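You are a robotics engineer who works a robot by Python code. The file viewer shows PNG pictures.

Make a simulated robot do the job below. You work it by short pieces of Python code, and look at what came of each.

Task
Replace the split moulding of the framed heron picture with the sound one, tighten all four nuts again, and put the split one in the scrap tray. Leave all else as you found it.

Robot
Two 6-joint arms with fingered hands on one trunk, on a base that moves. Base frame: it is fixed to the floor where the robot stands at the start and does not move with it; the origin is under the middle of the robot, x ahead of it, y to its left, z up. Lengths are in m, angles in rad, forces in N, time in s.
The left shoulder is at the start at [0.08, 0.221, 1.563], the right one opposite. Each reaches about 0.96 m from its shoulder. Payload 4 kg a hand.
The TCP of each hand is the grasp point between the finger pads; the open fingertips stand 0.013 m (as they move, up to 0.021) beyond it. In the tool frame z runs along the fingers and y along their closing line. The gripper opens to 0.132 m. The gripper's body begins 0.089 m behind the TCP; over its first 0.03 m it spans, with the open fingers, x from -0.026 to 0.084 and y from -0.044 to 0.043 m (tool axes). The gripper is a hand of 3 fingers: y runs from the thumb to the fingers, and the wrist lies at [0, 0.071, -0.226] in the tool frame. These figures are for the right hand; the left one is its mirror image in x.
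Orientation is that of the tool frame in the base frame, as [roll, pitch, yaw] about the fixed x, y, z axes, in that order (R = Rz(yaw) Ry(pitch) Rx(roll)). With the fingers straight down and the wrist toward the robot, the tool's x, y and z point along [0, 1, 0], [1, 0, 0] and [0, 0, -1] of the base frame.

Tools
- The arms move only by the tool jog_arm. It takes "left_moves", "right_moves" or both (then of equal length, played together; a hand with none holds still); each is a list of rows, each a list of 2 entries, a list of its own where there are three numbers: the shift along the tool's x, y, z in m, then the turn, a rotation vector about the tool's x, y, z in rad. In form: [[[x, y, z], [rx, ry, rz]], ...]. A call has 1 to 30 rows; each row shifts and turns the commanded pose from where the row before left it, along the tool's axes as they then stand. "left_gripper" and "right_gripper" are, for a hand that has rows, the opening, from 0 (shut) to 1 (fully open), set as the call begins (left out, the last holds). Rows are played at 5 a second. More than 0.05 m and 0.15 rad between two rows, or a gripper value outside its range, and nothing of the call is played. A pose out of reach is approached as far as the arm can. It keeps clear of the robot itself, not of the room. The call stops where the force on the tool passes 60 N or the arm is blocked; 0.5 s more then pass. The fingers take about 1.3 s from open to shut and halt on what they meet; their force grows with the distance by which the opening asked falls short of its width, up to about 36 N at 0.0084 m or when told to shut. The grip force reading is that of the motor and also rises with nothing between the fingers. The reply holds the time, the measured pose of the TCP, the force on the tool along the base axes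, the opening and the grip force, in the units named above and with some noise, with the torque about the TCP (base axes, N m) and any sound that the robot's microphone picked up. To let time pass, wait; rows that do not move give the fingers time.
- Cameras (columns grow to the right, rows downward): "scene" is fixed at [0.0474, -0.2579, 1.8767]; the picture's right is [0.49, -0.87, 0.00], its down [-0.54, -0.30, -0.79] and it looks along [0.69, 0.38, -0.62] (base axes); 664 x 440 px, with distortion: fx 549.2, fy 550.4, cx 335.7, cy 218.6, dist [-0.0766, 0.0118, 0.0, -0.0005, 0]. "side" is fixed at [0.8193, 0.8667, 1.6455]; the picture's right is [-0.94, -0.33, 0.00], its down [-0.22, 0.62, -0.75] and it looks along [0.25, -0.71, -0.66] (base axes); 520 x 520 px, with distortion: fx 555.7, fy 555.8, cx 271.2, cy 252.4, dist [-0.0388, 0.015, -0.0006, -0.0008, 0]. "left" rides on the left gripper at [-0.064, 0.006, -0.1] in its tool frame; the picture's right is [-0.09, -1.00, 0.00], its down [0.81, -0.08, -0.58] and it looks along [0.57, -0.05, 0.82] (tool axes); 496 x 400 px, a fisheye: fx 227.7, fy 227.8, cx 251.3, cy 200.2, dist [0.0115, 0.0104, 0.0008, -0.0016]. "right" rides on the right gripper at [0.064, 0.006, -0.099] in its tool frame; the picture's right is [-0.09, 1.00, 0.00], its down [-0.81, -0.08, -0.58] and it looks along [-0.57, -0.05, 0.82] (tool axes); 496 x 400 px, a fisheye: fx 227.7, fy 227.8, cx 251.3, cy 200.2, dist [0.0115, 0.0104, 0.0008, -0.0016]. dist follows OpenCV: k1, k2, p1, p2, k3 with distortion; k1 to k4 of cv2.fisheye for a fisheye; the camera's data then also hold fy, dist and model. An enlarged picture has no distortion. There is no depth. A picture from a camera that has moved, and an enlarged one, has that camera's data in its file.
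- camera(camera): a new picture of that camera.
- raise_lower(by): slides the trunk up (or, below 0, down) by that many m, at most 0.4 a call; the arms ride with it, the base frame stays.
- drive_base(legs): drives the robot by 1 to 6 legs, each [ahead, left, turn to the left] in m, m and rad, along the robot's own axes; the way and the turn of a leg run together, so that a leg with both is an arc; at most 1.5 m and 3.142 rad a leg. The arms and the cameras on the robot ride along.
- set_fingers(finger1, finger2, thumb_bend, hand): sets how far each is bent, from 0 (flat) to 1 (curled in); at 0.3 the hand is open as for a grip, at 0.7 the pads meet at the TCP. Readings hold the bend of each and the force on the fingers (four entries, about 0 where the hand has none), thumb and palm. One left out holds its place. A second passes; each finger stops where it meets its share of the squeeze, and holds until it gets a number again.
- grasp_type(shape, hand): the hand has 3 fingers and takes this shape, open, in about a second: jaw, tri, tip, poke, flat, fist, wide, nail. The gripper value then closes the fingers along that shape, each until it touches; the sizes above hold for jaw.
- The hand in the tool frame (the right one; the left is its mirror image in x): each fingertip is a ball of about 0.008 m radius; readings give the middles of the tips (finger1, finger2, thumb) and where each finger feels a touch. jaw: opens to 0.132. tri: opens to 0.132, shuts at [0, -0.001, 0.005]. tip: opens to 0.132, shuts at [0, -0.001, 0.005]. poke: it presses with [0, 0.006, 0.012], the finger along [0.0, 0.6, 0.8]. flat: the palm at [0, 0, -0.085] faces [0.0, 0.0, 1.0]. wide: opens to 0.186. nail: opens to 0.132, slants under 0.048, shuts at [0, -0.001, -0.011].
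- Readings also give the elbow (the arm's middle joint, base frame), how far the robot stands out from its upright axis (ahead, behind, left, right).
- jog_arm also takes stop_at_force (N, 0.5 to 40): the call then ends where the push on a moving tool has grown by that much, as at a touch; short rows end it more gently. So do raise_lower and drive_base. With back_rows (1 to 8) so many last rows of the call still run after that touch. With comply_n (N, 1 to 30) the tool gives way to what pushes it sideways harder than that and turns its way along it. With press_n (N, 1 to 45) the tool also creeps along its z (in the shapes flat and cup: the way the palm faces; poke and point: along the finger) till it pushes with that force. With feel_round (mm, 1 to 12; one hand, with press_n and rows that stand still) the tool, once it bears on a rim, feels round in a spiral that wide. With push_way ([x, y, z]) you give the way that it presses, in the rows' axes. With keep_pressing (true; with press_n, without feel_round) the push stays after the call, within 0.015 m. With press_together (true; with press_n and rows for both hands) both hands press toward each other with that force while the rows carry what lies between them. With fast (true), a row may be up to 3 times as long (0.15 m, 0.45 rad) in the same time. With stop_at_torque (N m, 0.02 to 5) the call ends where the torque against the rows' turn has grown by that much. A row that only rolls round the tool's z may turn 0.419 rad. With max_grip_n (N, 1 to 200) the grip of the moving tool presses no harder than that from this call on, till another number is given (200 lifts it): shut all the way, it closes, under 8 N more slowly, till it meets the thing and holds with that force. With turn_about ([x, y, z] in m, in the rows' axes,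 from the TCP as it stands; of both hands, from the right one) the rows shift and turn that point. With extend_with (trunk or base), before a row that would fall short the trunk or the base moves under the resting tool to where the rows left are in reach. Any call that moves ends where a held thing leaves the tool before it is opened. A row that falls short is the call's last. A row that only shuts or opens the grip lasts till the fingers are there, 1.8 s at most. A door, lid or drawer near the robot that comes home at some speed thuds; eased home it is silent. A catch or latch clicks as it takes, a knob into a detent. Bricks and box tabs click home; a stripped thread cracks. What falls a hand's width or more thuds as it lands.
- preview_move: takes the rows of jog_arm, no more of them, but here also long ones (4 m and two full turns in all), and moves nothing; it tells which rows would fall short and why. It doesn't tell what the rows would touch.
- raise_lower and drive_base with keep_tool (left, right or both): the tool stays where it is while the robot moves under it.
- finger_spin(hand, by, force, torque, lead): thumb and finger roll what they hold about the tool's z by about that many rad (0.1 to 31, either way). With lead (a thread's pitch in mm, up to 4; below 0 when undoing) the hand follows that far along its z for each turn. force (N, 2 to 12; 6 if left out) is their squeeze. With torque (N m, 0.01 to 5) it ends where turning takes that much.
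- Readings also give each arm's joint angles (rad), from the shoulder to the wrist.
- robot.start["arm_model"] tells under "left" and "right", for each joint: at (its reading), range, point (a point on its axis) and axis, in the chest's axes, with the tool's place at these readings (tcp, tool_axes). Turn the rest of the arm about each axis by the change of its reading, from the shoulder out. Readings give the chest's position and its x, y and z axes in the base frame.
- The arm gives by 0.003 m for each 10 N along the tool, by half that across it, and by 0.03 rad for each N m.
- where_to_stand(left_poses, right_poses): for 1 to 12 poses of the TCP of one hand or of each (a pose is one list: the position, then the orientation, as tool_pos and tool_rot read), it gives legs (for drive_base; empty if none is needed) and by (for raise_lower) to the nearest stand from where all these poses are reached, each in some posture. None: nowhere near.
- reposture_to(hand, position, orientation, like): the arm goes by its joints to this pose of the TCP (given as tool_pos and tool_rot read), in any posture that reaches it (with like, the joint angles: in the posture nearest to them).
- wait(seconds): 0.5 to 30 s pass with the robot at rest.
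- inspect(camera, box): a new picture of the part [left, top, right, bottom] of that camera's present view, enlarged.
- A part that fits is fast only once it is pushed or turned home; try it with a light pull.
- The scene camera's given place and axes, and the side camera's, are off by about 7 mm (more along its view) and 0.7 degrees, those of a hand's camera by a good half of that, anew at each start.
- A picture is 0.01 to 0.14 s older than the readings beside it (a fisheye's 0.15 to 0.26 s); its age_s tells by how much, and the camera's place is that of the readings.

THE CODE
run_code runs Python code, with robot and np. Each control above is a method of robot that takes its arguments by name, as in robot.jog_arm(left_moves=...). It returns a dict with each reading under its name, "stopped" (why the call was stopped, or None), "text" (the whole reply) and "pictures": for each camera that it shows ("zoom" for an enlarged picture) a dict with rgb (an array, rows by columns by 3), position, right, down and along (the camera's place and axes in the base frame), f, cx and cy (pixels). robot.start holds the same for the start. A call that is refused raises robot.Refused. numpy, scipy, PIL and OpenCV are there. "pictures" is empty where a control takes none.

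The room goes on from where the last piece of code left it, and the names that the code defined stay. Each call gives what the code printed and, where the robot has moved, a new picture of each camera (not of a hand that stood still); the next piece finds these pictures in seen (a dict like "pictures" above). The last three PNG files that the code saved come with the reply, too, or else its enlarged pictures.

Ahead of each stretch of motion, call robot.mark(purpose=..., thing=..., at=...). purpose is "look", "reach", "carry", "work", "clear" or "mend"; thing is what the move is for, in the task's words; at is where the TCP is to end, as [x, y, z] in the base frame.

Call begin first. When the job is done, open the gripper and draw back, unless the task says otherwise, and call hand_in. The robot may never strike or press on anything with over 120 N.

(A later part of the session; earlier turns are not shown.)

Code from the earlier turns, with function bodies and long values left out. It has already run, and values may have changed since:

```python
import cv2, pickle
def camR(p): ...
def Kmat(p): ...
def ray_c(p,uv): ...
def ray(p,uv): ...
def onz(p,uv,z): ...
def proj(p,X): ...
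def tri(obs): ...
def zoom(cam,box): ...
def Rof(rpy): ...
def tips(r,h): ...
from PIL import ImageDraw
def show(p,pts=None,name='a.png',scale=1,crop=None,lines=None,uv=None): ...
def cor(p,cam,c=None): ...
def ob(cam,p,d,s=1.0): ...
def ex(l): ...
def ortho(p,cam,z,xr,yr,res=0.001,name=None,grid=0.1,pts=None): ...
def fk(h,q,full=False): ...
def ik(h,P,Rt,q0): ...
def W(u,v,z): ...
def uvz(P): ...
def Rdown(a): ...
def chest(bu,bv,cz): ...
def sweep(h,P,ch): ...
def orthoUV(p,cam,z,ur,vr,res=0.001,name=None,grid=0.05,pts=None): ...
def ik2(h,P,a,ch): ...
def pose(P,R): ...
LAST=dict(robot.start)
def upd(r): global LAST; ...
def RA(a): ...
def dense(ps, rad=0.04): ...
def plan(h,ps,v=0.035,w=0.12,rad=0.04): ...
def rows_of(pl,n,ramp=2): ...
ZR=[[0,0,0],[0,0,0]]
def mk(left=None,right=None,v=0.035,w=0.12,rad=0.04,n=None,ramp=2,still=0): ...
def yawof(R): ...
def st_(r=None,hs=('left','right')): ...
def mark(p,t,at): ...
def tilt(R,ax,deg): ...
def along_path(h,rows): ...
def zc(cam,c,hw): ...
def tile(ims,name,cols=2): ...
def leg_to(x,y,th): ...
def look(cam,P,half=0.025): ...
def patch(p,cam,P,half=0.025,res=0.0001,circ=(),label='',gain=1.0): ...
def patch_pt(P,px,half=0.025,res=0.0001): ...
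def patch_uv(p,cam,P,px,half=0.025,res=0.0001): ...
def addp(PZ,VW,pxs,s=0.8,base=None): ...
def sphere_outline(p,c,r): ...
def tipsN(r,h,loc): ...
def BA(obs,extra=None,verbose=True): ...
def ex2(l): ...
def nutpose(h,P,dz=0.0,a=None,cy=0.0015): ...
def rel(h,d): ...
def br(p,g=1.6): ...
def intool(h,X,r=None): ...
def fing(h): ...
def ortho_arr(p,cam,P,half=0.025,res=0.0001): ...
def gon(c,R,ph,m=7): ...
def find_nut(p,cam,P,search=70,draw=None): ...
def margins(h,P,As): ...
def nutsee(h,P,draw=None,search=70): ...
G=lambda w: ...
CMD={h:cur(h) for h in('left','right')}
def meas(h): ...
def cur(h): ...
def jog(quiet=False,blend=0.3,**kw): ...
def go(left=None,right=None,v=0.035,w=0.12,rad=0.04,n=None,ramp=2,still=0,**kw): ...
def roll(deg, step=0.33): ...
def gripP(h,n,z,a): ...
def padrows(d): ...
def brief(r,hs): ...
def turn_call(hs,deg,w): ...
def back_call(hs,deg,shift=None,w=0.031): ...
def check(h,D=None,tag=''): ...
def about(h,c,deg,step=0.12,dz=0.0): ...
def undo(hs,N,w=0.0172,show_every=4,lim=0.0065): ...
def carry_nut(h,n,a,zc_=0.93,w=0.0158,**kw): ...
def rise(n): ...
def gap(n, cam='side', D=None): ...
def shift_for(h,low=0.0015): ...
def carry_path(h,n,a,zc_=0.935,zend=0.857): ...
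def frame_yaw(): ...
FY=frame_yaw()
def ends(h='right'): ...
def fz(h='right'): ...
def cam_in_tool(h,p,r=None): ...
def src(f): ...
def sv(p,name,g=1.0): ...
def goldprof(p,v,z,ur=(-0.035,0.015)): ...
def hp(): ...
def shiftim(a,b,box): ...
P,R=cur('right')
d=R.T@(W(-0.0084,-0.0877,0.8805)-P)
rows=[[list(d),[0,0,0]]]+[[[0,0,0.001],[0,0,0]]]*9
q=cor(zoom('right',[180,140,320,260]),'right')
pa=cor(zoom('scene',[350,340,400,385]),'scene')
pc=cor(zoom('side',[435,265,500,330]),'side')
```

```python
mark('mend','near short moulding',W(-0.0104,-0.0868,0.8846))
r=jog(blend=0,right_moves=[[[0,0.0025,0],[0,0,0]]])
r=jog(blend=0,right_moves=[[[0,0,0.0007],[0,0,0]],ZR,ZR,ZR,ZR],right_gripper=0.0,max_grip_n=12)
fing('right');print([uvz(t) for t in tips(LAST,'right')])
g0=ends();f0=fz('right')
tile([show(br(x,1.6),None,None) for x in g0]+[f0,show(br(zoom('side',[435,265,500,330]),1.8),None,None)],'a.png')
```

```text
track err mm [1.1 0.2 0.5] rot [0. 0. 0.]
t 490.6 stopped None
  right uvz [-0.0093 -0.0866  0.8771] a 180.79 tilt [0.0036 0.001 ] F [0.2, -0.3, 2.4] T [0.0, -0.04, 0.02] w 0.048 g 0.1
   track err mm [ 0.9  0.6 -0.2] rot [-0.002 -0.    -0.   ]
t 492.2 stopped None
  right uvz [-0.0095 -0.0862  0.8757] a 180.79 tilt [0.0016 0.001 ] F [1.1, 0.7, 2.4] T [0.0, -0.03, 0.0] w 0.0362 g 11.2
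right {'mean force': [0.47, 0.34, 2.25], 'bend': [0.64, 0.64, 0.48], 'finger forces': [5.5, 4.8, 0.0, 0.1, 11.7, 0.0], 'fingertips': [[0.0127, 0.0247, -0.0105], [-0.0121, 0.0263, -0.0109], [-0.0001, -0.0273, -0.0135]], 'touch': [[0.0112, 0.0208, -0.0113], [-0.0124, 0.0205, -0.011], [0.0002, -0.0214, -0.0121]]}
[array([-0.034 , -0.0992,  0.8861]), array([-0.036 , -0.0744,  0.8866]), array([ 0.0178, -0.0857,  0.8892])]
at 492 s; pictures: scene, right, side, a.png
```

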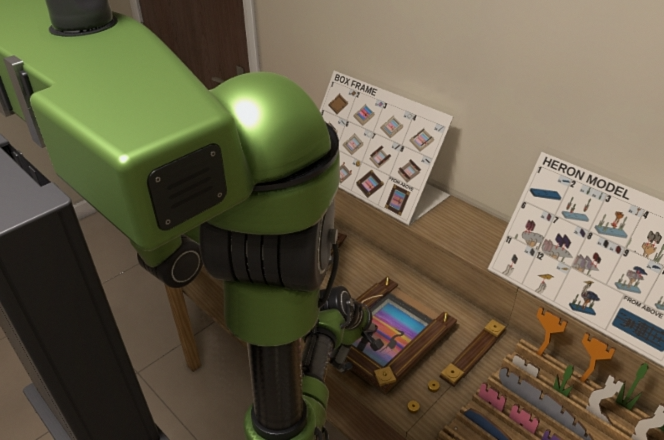

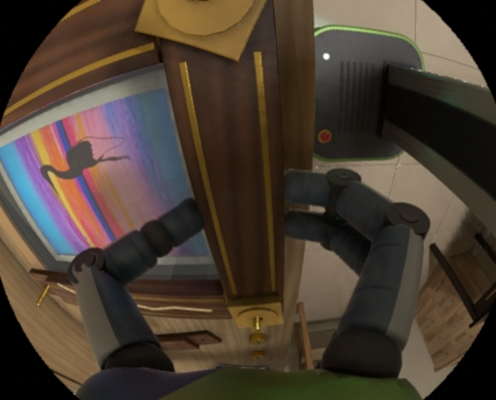

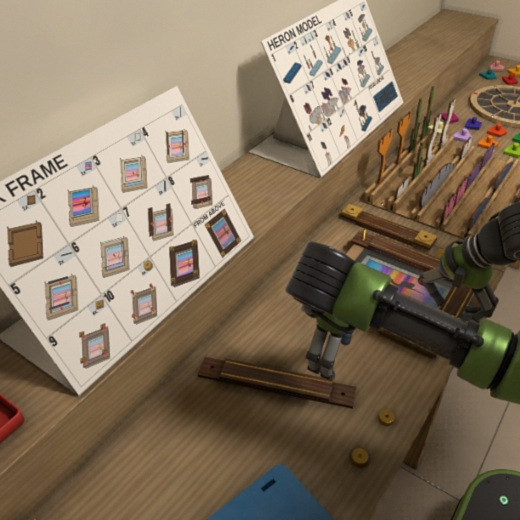

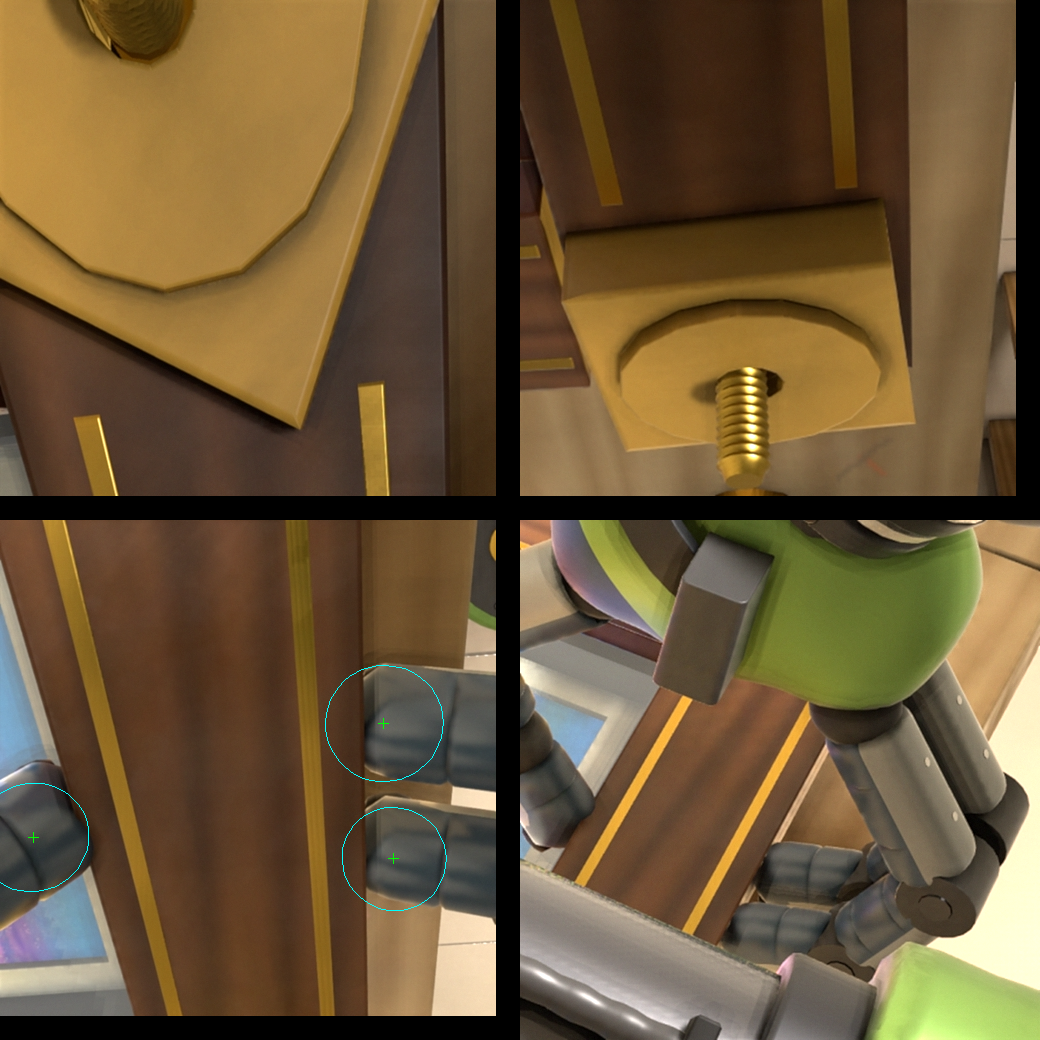

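```python
CMD_NEAR=cur('right');print(uvz(CMD_NEAR[0]))
mark('carry','near short moulding',CMD_NEAR[0]+[0,0,0.048])
r=jog(blend=0,right_moves=[[[0,0,-0.002],[0,0,0]],[[0,0,-0.003],[0,0,0]],[[0,0,-0.003],[0,0,0]],[[0,0,-0.002],[0,0,0]],ZR,ZR,ZR])
fing('right')
g1=ends();f1=fz('right')
tile([show(br(x,1.6),None,None) for x in g1]+[f1,show(br(zoom('scene',[350,340,400,385]),1.8),None,None)],'a.png')
```

```text
[-0.0104 -0.0868  0.8759]
   track err mm [ 1.5  0.5 -0.3] rot [-0.002 -0.002  0.   ]
t 493.7 stopped None
  right uvz [-0.0089 -0.0863  0.8856] a 180.79 tilt [0.0016 0.003 ] F [0.5, 0.1, -1.0] T [0.01, 0.01, 0.01] w 0.0318 g 11.9
right {'mean force': [0.26, -0.55, -0.93], 'bend': [0.65, 0.65, 0.48], 'finger forces': [4.7, 4.6, 0.0, 0.0, 9.0, 0.0], 'fingertips': [[0.0128, 0.0238, -0.0115], [-0.0123, 0.0244, -0.0104], [0.0009, -0.0227, -0.0145]], 'touch': [[0.0118, 0.0196, -0.0049], [-0.0113, 0.0192, -0.0043], [0.0001, -0.0197, -0.0127]]}
at 494 s; pictures: scene, right, side, a.png
```

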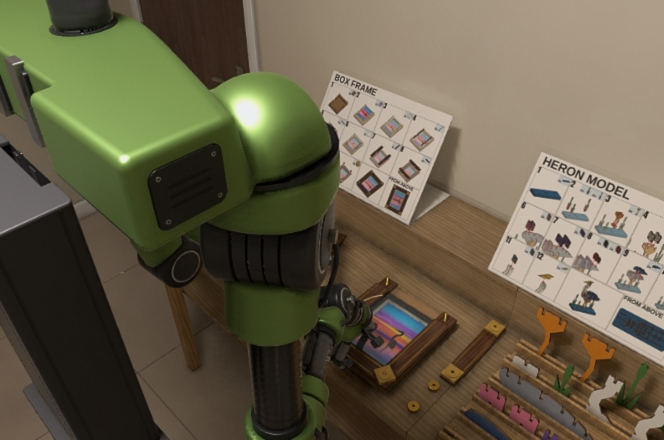

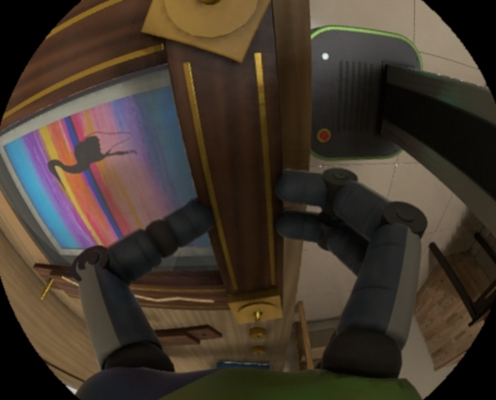

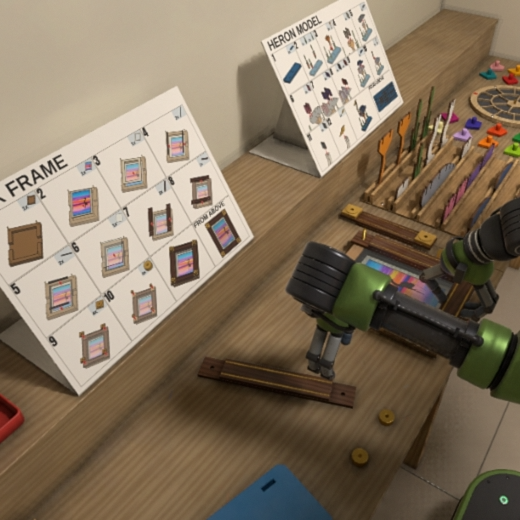

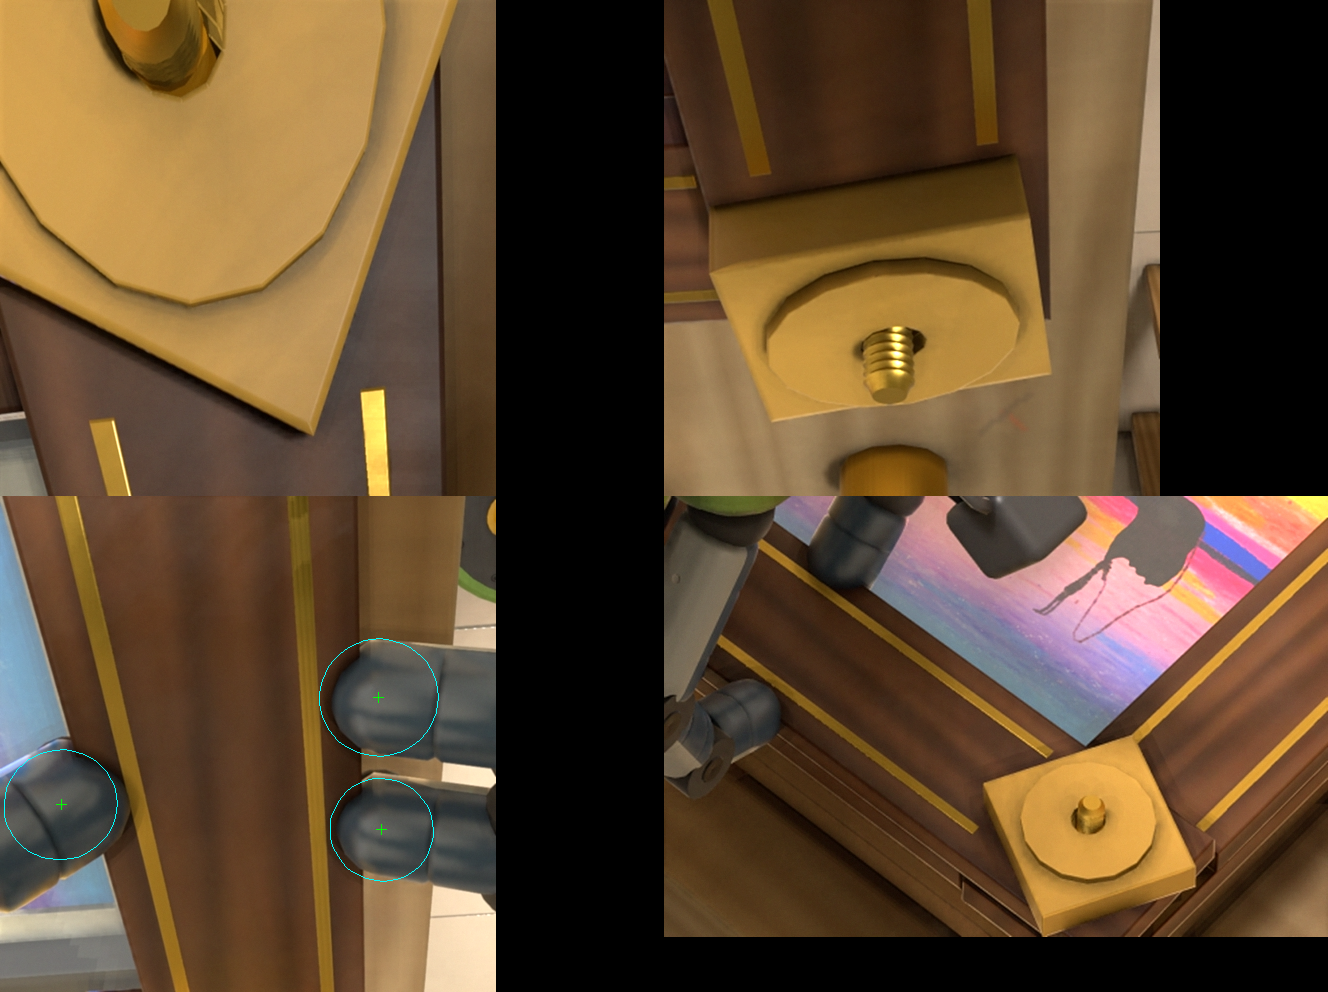

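```python
G_=globals()
print([k for k,v in G_.items() if isinstance(v,dict) and 'right_width' in v])
for k,v in list(G_.items()):
    if isinstance(v,dict) and 'right_width' in v: print(k,v['clock'],v['right_shape'],v['right_width'],v['right_grasp_force'],uvz(v['right_tool_pos']),v.get('right_touch'))
Es=[k for k in G_ if k[0] in 'EF' and len(k)<=3 and isinstance(G_[k],list)]
print(Es)
ims=[]
for k in Es:
    try:
        p=G_[k][1];im=show(br(p,1.6),None,None).resize((330,330));ImageDraw.Draw(im).text((3,3),k+' '+str(uvz(p['position'])),fill=(255,255,255));ims.append(im)
    except Exception as e: print(k,e)
tile(ims,'a.png',4)
```

```text
['st', 'r', 'LAST']
st 0.0 jaw 0.1319 0.0 [-0.0653 -0.3301  0.9812] None
r 493.7 nail 0.0318 11.9 [-0.0089 -0.0863  0.8856] [[0.0118, 0.0196, -0.0049], [-0.0113, 0.0192, -0.0043], [0.0001, -0.0197, -0.0127]]
LAST 493.7 nail 0.0318 11.9 [-0.0089 -0.0863  0.8856] [[0.0118, 0.0196, -0.0049], [-0.0113, 0.0192, -0.0043], [0.0001, -0.0197, -0.0127]]
['E0', 'E1', 'E2', 'E3', 'E4', 'E5', 'EN']
at 494 s; pictures: a.png
```

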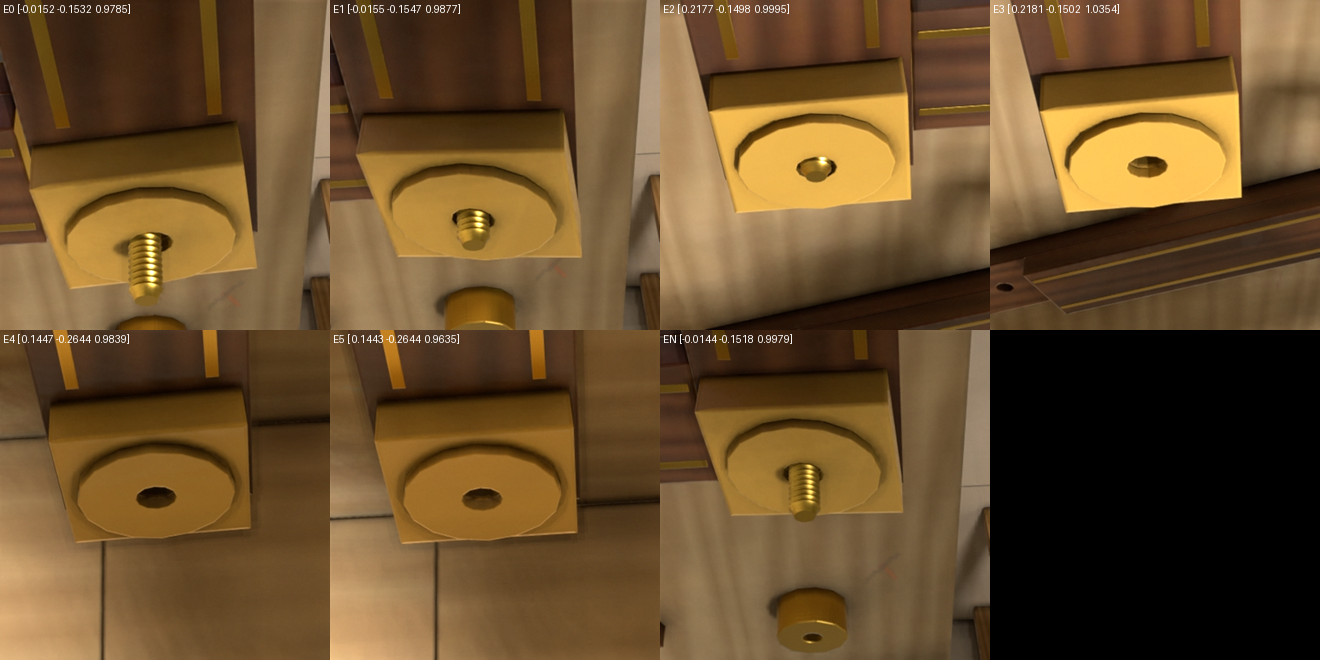

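```python
def toolpose_of(p,h):
    # tool pose implied by the picture's camera place (zoom pictures keep the position; use the base camera axes via the present offset)
    return None
# relative pose of the zoom camera in the tool frame, per box: take from present pictures
def relcam(p,h):
    q=cor(p,h);P,R=meas(h);o=dict(q)
    Rc=R.T@camR(q);o['right'],o['down'],o['along']=Rc.T
    o['position']=np.array([0.064,0.006,-0.099] if h=='right' else [-0.064,0.006,-0.1])+R.T@(q['position']-np.array(p['position']))
    return o
def goldz(p,rc,x,z0=-0.01,yr=(-0.022,0.022)):
    o=dict(rc);o['rgb']=p['rgb']
    ys=np.arange(yr[0],yr[1],0.00005)
    prof=[]
    for dx in (-0.001,0,0.001):
        X=np.c_[np.full_like(ys,x+dx),ys,np.full_like(ys,z0)];uv=proj(o,X).astype(np.float32)
        prof.append(cv2.remap(np.ascontiguousarray(p['rgb']).astype(np.float32),uv[:,0][None],uv[:,1][None],cv2.INTER_LINEAR)[0])
    im=np.mean(prof,0);g=(im[:,1]-im[:,2])/(im[:,1]+im[:,2]+10);g=cv2.GaussianBlur(g[None],(0,0),3)[0]
    out=[]
    for m in (ys<np.mean(yr)-0.004,ys>=np.mean(yr)+0.004):
        gm=np.where(m,g,-1);k=gm.argmax();th=(g[k]+np.median(g))/2
        a=k;b=k
        while a>0 and g[a]>th:a-=1
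        while b<len(g)-1 and g[b]>th:b+=1
        out.append((ys[a]+ys[b])/2)
    c=o['position'];s=0.026/(out[1]-out[0])
    return np.round(np.array([c[0]+(x-c[0])*s,c[1]+(np.mean(out)-c[1])*s,c[2]+(z0-c[2])*s])*1e3,1)
rcs=[relcam(p,'right') for p in g1]
for k in ['EN','E0','E1','g0','g1','E2','E3','E4','E5']:
    z0=-0.012 if k in('E0','E1','g0','g1') else 0.0
    print(k,goldz(G_[k][0],rcs[0],0.066,z0),goldz(G_[k][1],rcs[1],-0.062,z0),uvz(G_[k][0]['position']))
```

```text
EN [65.8 -0.1  6.1] [-69.6  -0.3   5.8] [-0.0144 -0.1518  0.9979]
E0 [ 66.1   0.7 -15.1] [-58.2   0.5 -14.6] [-0.0152 -0.1532  0.9785]
E1 [65.9 -1.1 -8.4] [-67.   -1.   -8.6] [-0.0155 -0.1547  0.9877]
g0 [ 66.2   0.8 -18. ] [-53.8   0.7 -17.6] [-0.0149 -0.1517  0.9742]
g1 [ 66.1   1.1 -14.3] [-60.    0.8 -13.3] [-0.0145 -0.1513  0.9845]
E2 [66.   1.4 -1.4] [-61.4   1.4  -0.5] [ 0.2177 -0.1498  0.9995]
E3 [66.   1.5 -1.7] [-61.5   1.5  -0.4] [ 0.2181 -0.1502  1.0354]
E4 [66.   1.4 -1.5] [-61.5   1.4  -0.4] [ 0.1447 -0.2644  0.9839]
E5 [66.   0.9 -0.1] [-61.6   0.8  -0.3] [ 0.1443 -0.2644  0.9635]
at 494 s; pictures: none, as the robot has not moved
```

```python
def depth(z0=-0.012):
    e=ends();print('   top in tool',goldz(e[0],rcs[0],0.066,z0),goldz(e[1],rcs[1],-0.062,z0));return e
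depth()
r=upd(robot.wait(seconds=3));st_(r,['right']);fing('right')
g2=depth()
pa=cor(zoom('scene',[350,340,400,385]),'scene');pc=cor(zoom('side',[435,265,500,330]),'side')
for z in (0.896,0.9,0.904):
    print(z,'scene',[np.round(goldprof(pa,v,z,(-0.028,0.01))*1e3,1) for v in (-0.15,-0.13)],'side',[np.round(goldprof(pc,v,z,(-0.028,0.01))*1e3,1) for v in (-0.13,-0.11)])
tile([show(br(x,1.6),None,None) for x in g2]+[fz('right'),show(br(pc,1.8),None,None)],'a.png')
```

```text
top in tool [ 66.1   1.1 -14.3] [-59.9   0.8 -13.4]
t 496.7 stopped None
  right uvz [-0.0089 -0.0867  0.887 ] a 180.79 tilt [0.0036 0.001 ] F [-0.6, 1.6, 1.7] T [0.01, -0.04, 0.0] w 0.0298 g 12.2
right {'mean force': [-0.35, 0.79, 1.46], 'bend': [0.67, 0.67, 0.48], 'finger forces': [4.7, 4.8, 0.0, 0.0, 11.6, 0.0], 'fingertips': [[0.0117, 0.0218, -0.011], [-0.0127, 0.0223, -0.0116], [0.0003, -0.0232, -0.0124]], 'touch': [[0.0129, 0.0179, -0.002], [-0.0117, 0.0183, -0.0032], [-0.0001, -0.0219, -0.0045]]}
   top in tool [65.9 -1.  -7.9] [-87.5   3.    5.4]
0.896 scene [array([-20.3,   5.4]), array([-20.6,   5.2])] side [array([-20. ,   5.8]), array([-20.2,   5.6])]
0.9 scene [array([-22.7,   3. ]), array([-23. ,   2.7])] side [array([-20.5,   5.1]), array([-20.8,   4.9])]
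0.904 scene [array([-25. ,   0.6]), array([-25.2,   0.3])] side [array([-21.1,   4.4]), array([-21.4,   4.2])]
at 497 s; pictures: scene, side, a.png
```

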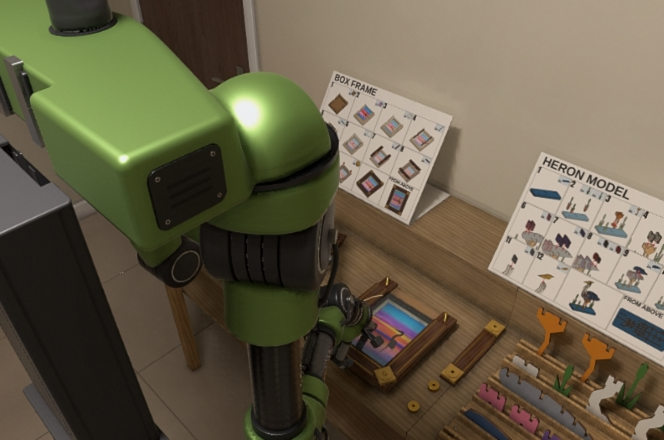

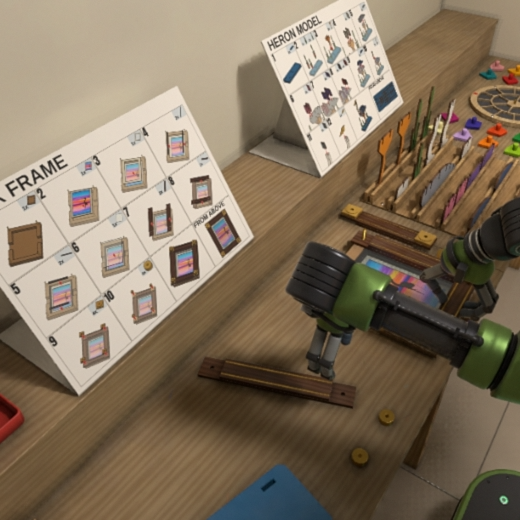

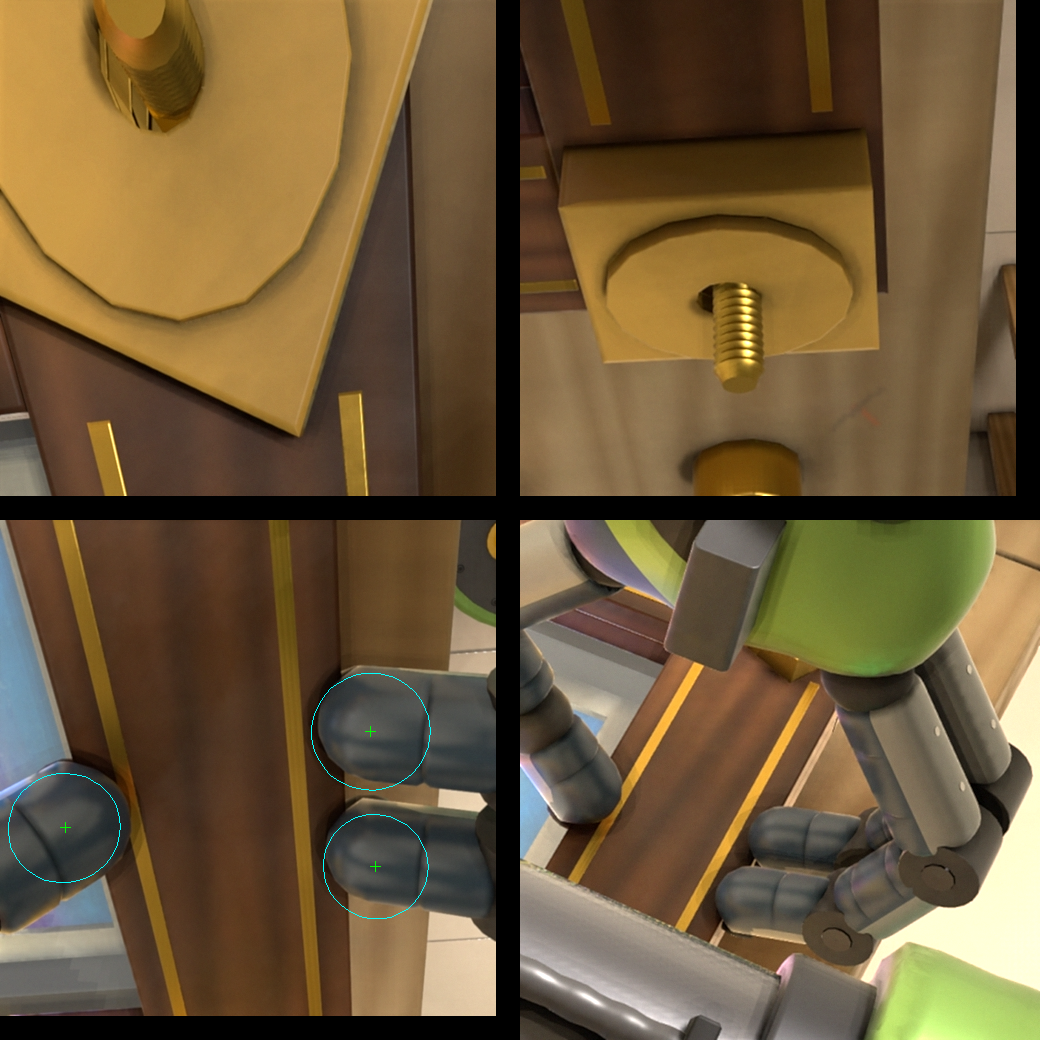

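```python
import linecache
mark('mend','near short moulding',W(-0.0068,-0.0868,0.891))
print(uvz(cur('right')[0]))
r=jog(blend=0,right_moves=[ZR,[[0,0,-0.004],[0,0,0]],[[0,0,-0.008],[0,0,0]],[[0,0,-0.006],[0,0,0]]],right_gripper=G(0.0475))
upd(robot.grasp_type(shape='jaw',hand='right'))
r=go(right=[(W(-0.0075,-0.0868,0.904),RA(180+FY))],n=4,right_gripper=G(0.056),blend=0)
r=go(right=[(W(-0.0075,-0.0868,0.8955),RA(180+FY))],v=0.005,blend=0)
r=jog(blend=0,right_moves=[[[0,0,0.001],[0,0,0]]]*7,stop_at_force=1.5);fing('right')
print([uvz(t) for t in tips(LAST,'right')])
e=depth(-0.002)
tile([show(br(x,1.6),None,None) for x in e]+[fz('right'),show(br(zoom('side',[435,265,500,330]),1.8),None,None)],'a.png')
```

```text
[-0.0104 -0.0868  0.8859]
   track err mm [0.4 0.5 0.1] rot [-0.002 -0.    -0.   ]
t 498.8 stopped None
  right uvz [-0.0101 -0.0863  0.904 ] a 180.79 tilt [0.0016 0.001 ] F [0.4, -0.2, -0.3] T [-0.03, 0.0, 0.0] w 0.0479 g 0.1
   track err mm [ 0.9  0.5 -1.5] rot [ 0.002 -0.003 -0.001]
t 502.6 stopped None
  right uvz [-0.0066 -0.0863  0.9025] a 180.79 tilt [0.0016 0.003 ] F [0.4, -0.4, -0.4] T [0.03, 0.0, 0.04] w 0.0557 g 0.0
   track err mm [ 0.1 -0.2 -1.6] rot [ 0.002 -0.003 -0.001]
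t 503.7 stopped None
  right uvz [-0.0074 -0.087   0.8939] a 180.79 tilt [0.0016 0.003 ] F [0.3, -0.4, -0.7] T [0.0, 0.04, -0.01] w 0.0557 g 0.1
   track err mm [ 2.  -1.   4.1] rot [ 0.002 -0.001 -0.001]
t 505.4 stopped stopped in row 6 (right hand): the force on the tool changed by as much as was asked; the commanded pose now lies on the row's line, as far along as the tool got
  right uvz [-0.0055 -0.0878  0.8926] a 180.79 tilt [0.0016 0.001 ] F [0.8, 1.4, -0.3] T [0.01, 0.0, 0.03] w 0.0558 g 0.1
right {'bend': [0.53, 0.53, 0.53], 'finger forces': [0.1, 0.0, 0.0, 0.0, 0.0, 0.0], 'fingertips': [[0.0121, 0.0363, 0.0052], [-0.0118, 0.0351, 0.0054], [0.0001, -0.0369, 0.0036]]}
[array([-0.0416, -0.1004,  0.8873]), array([-0.0408, -0.0765,  0.8872]), array([ 0.0314, -0.0874,  0.8891])]
   top in tool [66.   1.4 -1.9] [-63.3   1.2  -1. ]
at 505 s; pictures: scene, right, side, a.png
```

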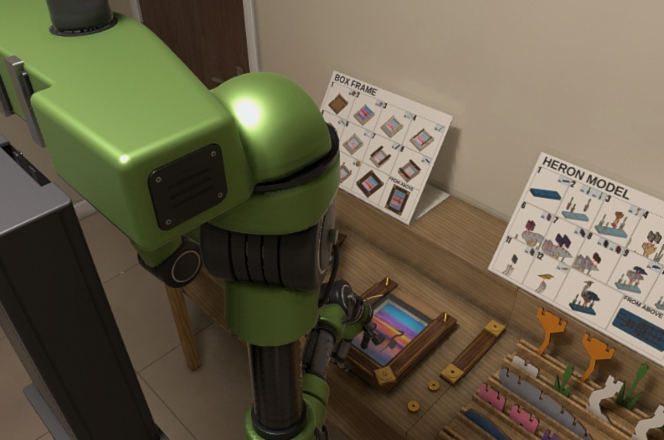

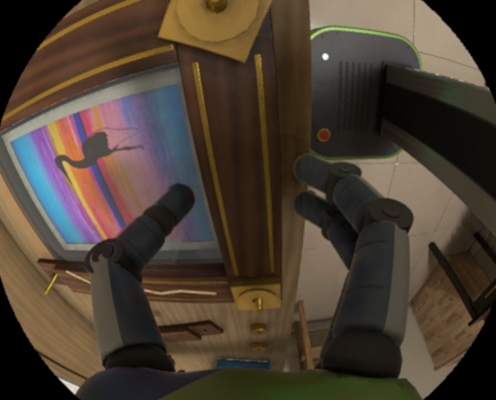

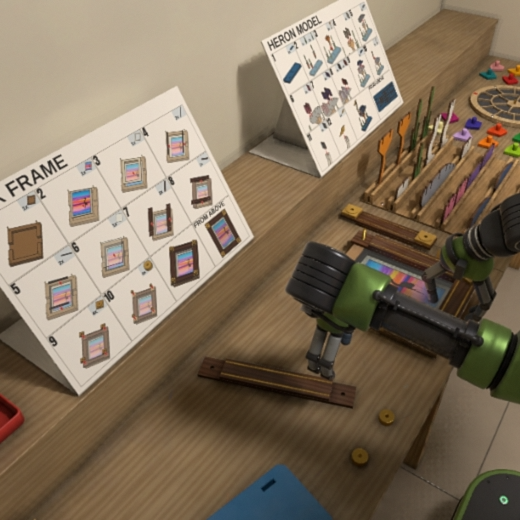

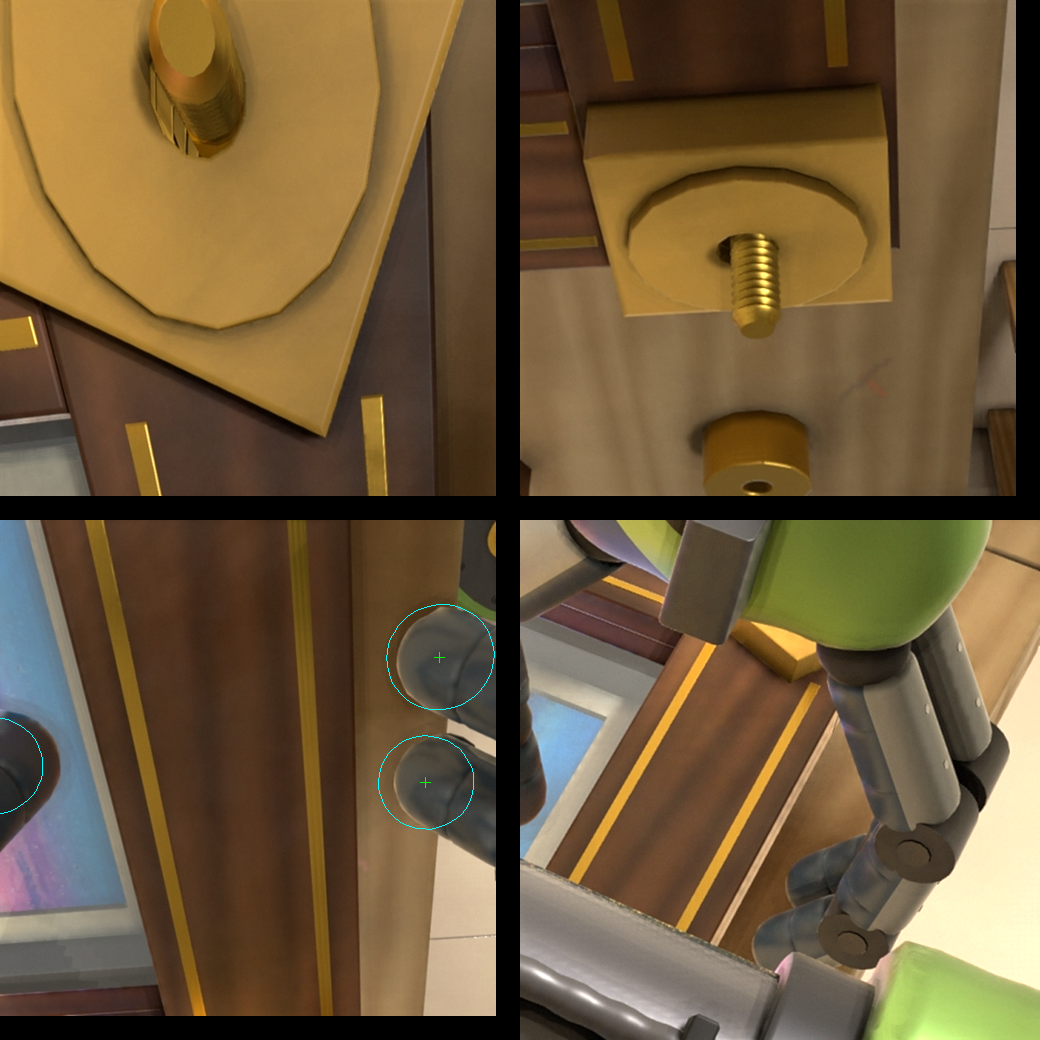

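```python
CMD['right']=(W(-0.0070,-0.0870,0.892),RA(180+FY))
r=jog(blend=0,right_moves=[[[0,0,0.001],[0,0,0]],ZR,ZR,ZR],right_gripper=0.0,max_grip_n=20);fing('right');e=depth(-0.002)
r=upd(robot.wait(seconds=1));st_(hs=['right']);fing('right');e=depth(-0.002)
print([uvz(t) for t in tips(LAST,'right')])
tile([show(br(x,1.6),None,None) for x in e]+[fz('right'),show(br(zoom('side',[435,265,500,330]),1.8),None,None)],'a.png')
```

```text
track err mm [2.3 0.2 1.3] rot [ 0.006 -0.004 -0.001]
t 506.8 stopped None
  right uvz [-0.0047 -0.0868  0.8923] a 180.79 tilt [0.0055 0.0041] F [-0.6, 0.3, 3.7] T [-0.03, -0.09, 0.03] w 0.0358 g 20.1
right {'mean force': [0.4, -0.02, 3.13], 'bend': [0.58, 0.58, 0.6], 'finger forces': [2.5, 2.5, 0.0, 0.1, 6.7, 0.0], 'fingertips': [[0.0121, 0.0273, 0.0057], [-0.012, 0.0262, 0.005], [0.0003, -0.0247, 0.0039]], 'touch': [[0.0117, 0.0209, 0.0051], [-0.0124, 0.0211, 0.0043], [0.0016, -0.0217, 0.0094]]}
   top in tool [66.   2.1 -1.4] [-63.7   1.9  -0.7]
t 507.8 stopped None
  right uvz [-0.0065 -0.0877  0.8918] a 180.85 tilt [0.0006 0.002 ] F [1.7, 1.3, 1.8] T [0.01, -0.01, 0.0] w 0.0351 g 20.1
right {'mean force': [0.53, 0.25, 2.2], 'bend': [0.59, 0.59, 0.6], 'finger forces': [9.8, 9.7, 0.1, 0.0, 20.4, 0.0], 'fingertips': [[0.0119, 0.0253, 0.0045], [-0.0119, 0.0259, 0.0044], [0.001, -0.0244, 0.0035]], 'touch': [[0.0121, 0.0207, 0.0052], [-0.0117, 0.0212, 0.005], [0.0001, -0.019, 0.003]]}
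   top in tool [66.   2.  -2.6] [-62.    1.9  -2. ]
[array([-0.0316, -0.1   ,  0.8873]), array([-0.0325, -0.0762,  0.8874]), array([ 0.0179, -0.0884,  0.8883])]
at 508 s; pictures: scene, right, side, a.png
```

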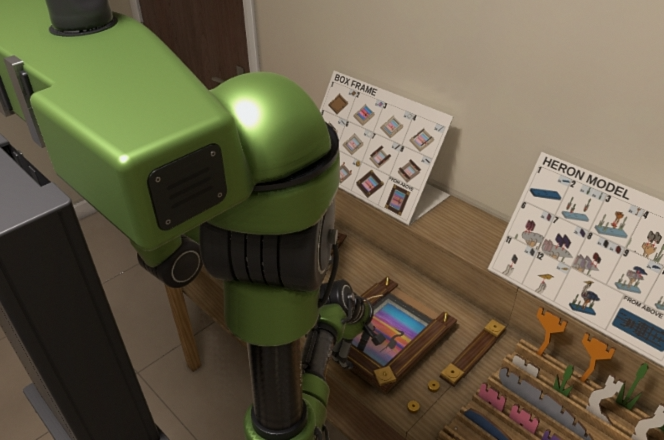

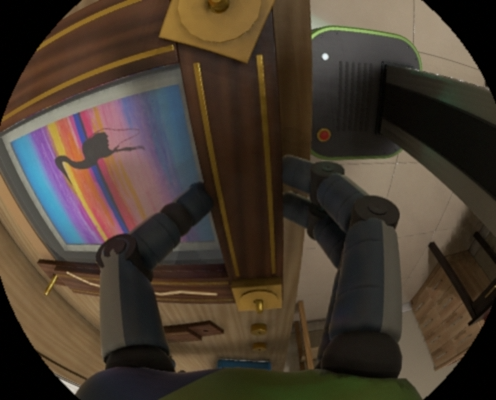

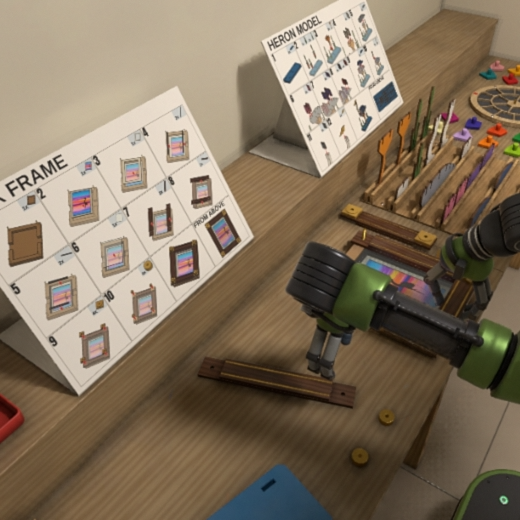

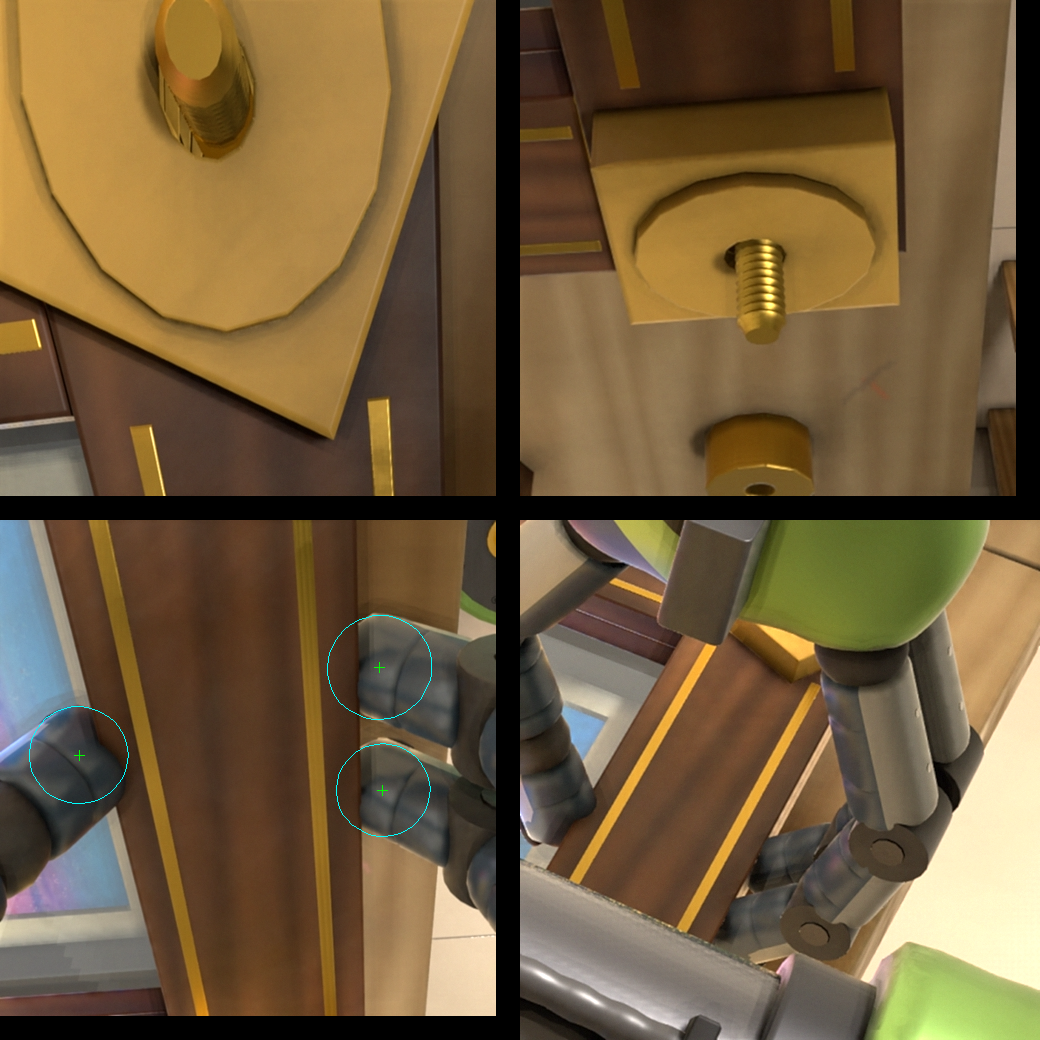

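```python
CMD_NEAR=cur('right');print(uvz(CMD_NEAR[0]))
mark('carry','near short moulding',CMD_NEAR[0]+[0,0,0.045])
r=jog(blend=0,right_moves=[[[0,0,-0.004],[0,0,0]]]*2+[ZR,ZR]);fing('right');e=depth(-0.002)
r=upd(robot.wait(seconds=1));st_(hs=['right']);fing('right');e=depth(-0.002)
tile([show(br(x,1.6),None,None) for x in e]+[fz('right'),show(br(zoom('side',[435,265,500,330]),1.8),None,None)],'a.png')
```

```text
[-0.007 -0.087  0.891]
   track err mm [0.6 1.  0.1] rot [ 0.003 -0.004 -0.002]
t 508.8 stopped None
  right uvz [-0.0064 -0.086   0.8991] a 180.85 tilt [0.0025 0.004 ] F [0.4, 0.8, -0.4] T [-0.01, 0.0, 0.02] w 0.0339 g 19.5
right {'mean force': [0.18, -0.07, -0.88], 'bend': [0.6, 0.6, 0.6], 'finger forces': [8.9, 8.9, 0.0, 0.1, 17.7, 0.0], 'fingertips': [[0.0124, 0.0237, 0.0044], [-0.0121, 0.0238, 0.0051], [0.0003, -0.0228, 0.0021]], 'touch': [[0.0118, 0.0214, 0.0046], [-0.0116, 0.0207, 0.0057], [-0.0004, -0.019, 0.0035]]}
   top in tool [66.   2.2 -2.4] [-61.6   2.   -2.3]
t 509.8 stopped None
  right uvz [-0.0067 -0.0859  0.8991] a 180.85 tilt [0.0025 0.004 ] F [-0.4, 1.2, -0.7] T [-0.02, 0.01, 0.01] w 0.0322 g 19.3
right {'mean force': [-0.16, 0.07, -0.78], 'bend': [0.61, 0.61, 0.6], 'finger forces': [8.5, 8.6, 0.0, 0.0, 16.7, 0.1], 'fingertips': [[0.0124, 0.0237, 0.0044], [-0.0121, 0.0238, 0.0051], [-0.0004, -0.023, 0.003]], 'touch': [[0.0114, 0.0197, 0.0046], [-0.0121, 0.0199, 0.0055], [-0.0003, -0.0196, 0.0027]]}
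   top in tool [66.   1.5 -2. ] [-62.1   1.4  -1.9]
at 510 s; pictures: scene, right, side, a.png
```

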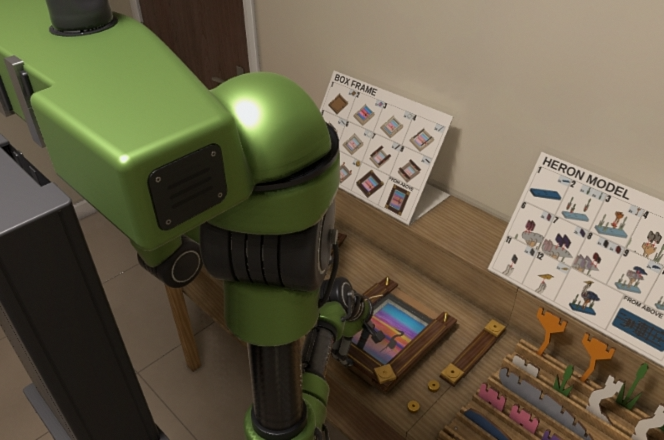

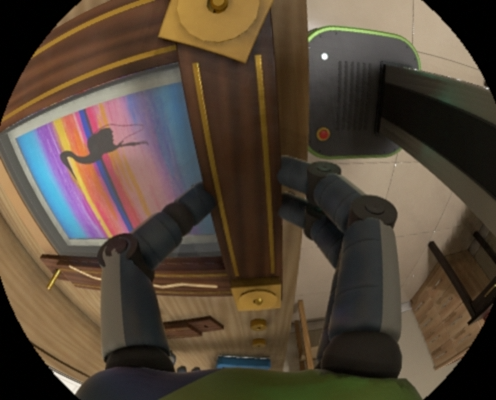

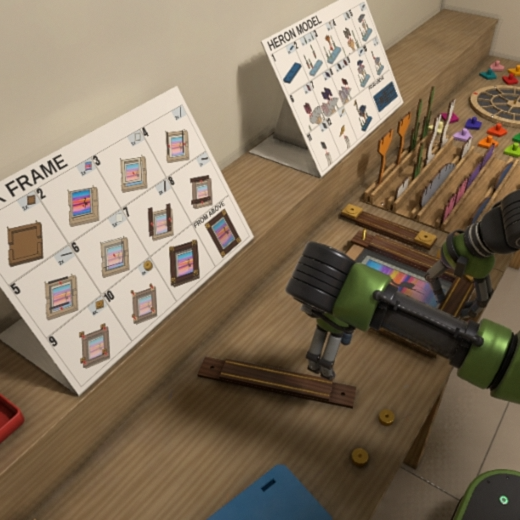

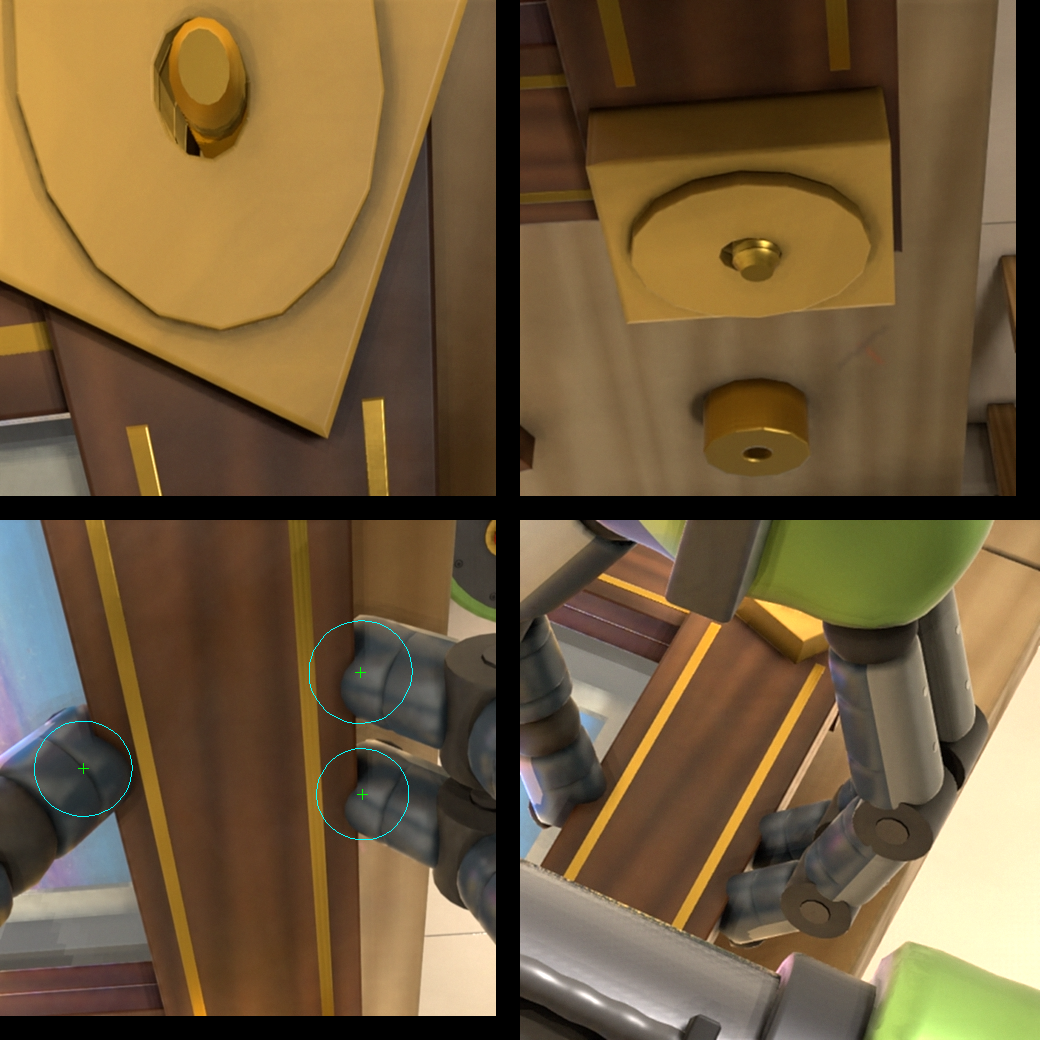

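```python
for k in range(2):
    r=upd(robot.wait(seconds=1.5));st_(hs=['right']);fing('right');e=depth(-0.002)
tile([show(br(x,1.6),None,None) for x in e]+[fz('right'),show(br(zoom('side',[435,265,500,330]),1.8),None,None)],'a.png')
```

```text
t 511.3 stopped None
  right uvz [-0.0067 -0.0859  0.899 ] a 180.85 tilt [0.0025 0.004 ] F [-0.3, -0.6, 0.0] T [0.0, 0.02, 0.01] w 0.0322 g 19.9
right {'mean force': [-0.29, 0.06, -0.97], 'bend': [0.61, 0.61, 0.6], 'finger forces': [8.5, 8.6, 0.1, 0.1, 16.7, 0.0], 'fingertips': [[0.0124, 0.0237, 0.0044], [-0.0121, 0.0238, 0.0051], [-0.0004, -0.023, 0.003]], 'touch': [[0.0127, 0.0201, 0.0055], [-0.012, 0.0195, 0.0057], [0.0006, -0.0204, 0.0026]]}
   top in tool [66.   1.4 -1.9] [-62.    1.4  -2. ]
t 512.8 stopped None
  right uvz [-0.0067 -0.0859  0.899 ] a 180.85 tilt [0.0025 0.004 ] F [-0.6, 0.6, -1.2] T [0.01, 0.02, 0.0] w 0.0322 g 20.0
right {'mean force': [0.02, 0.23, -0.67], 'bend': [0.61, 0.61, 0.6], 'finger forces': [8.6, 8.5, 0.1, 0.0, 16.7, 0.1], 'fingertips': [[0.0124, 0.0237, 0.0044], [-0.0121, 0.0238, 0.0051], [-0.0004, -0.023, 0.003]], 'touch': [[0.0113, 0.0195, 0.0054], [-0.0121, 0.0194, 0.0049], [-0.0004, -0.0204, 0.0026]]}
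   top in tool [66.   1.5 -2. ] [-62.3   1.4  -1.8]
at 513 s; pictures: scene, side, a.png
```

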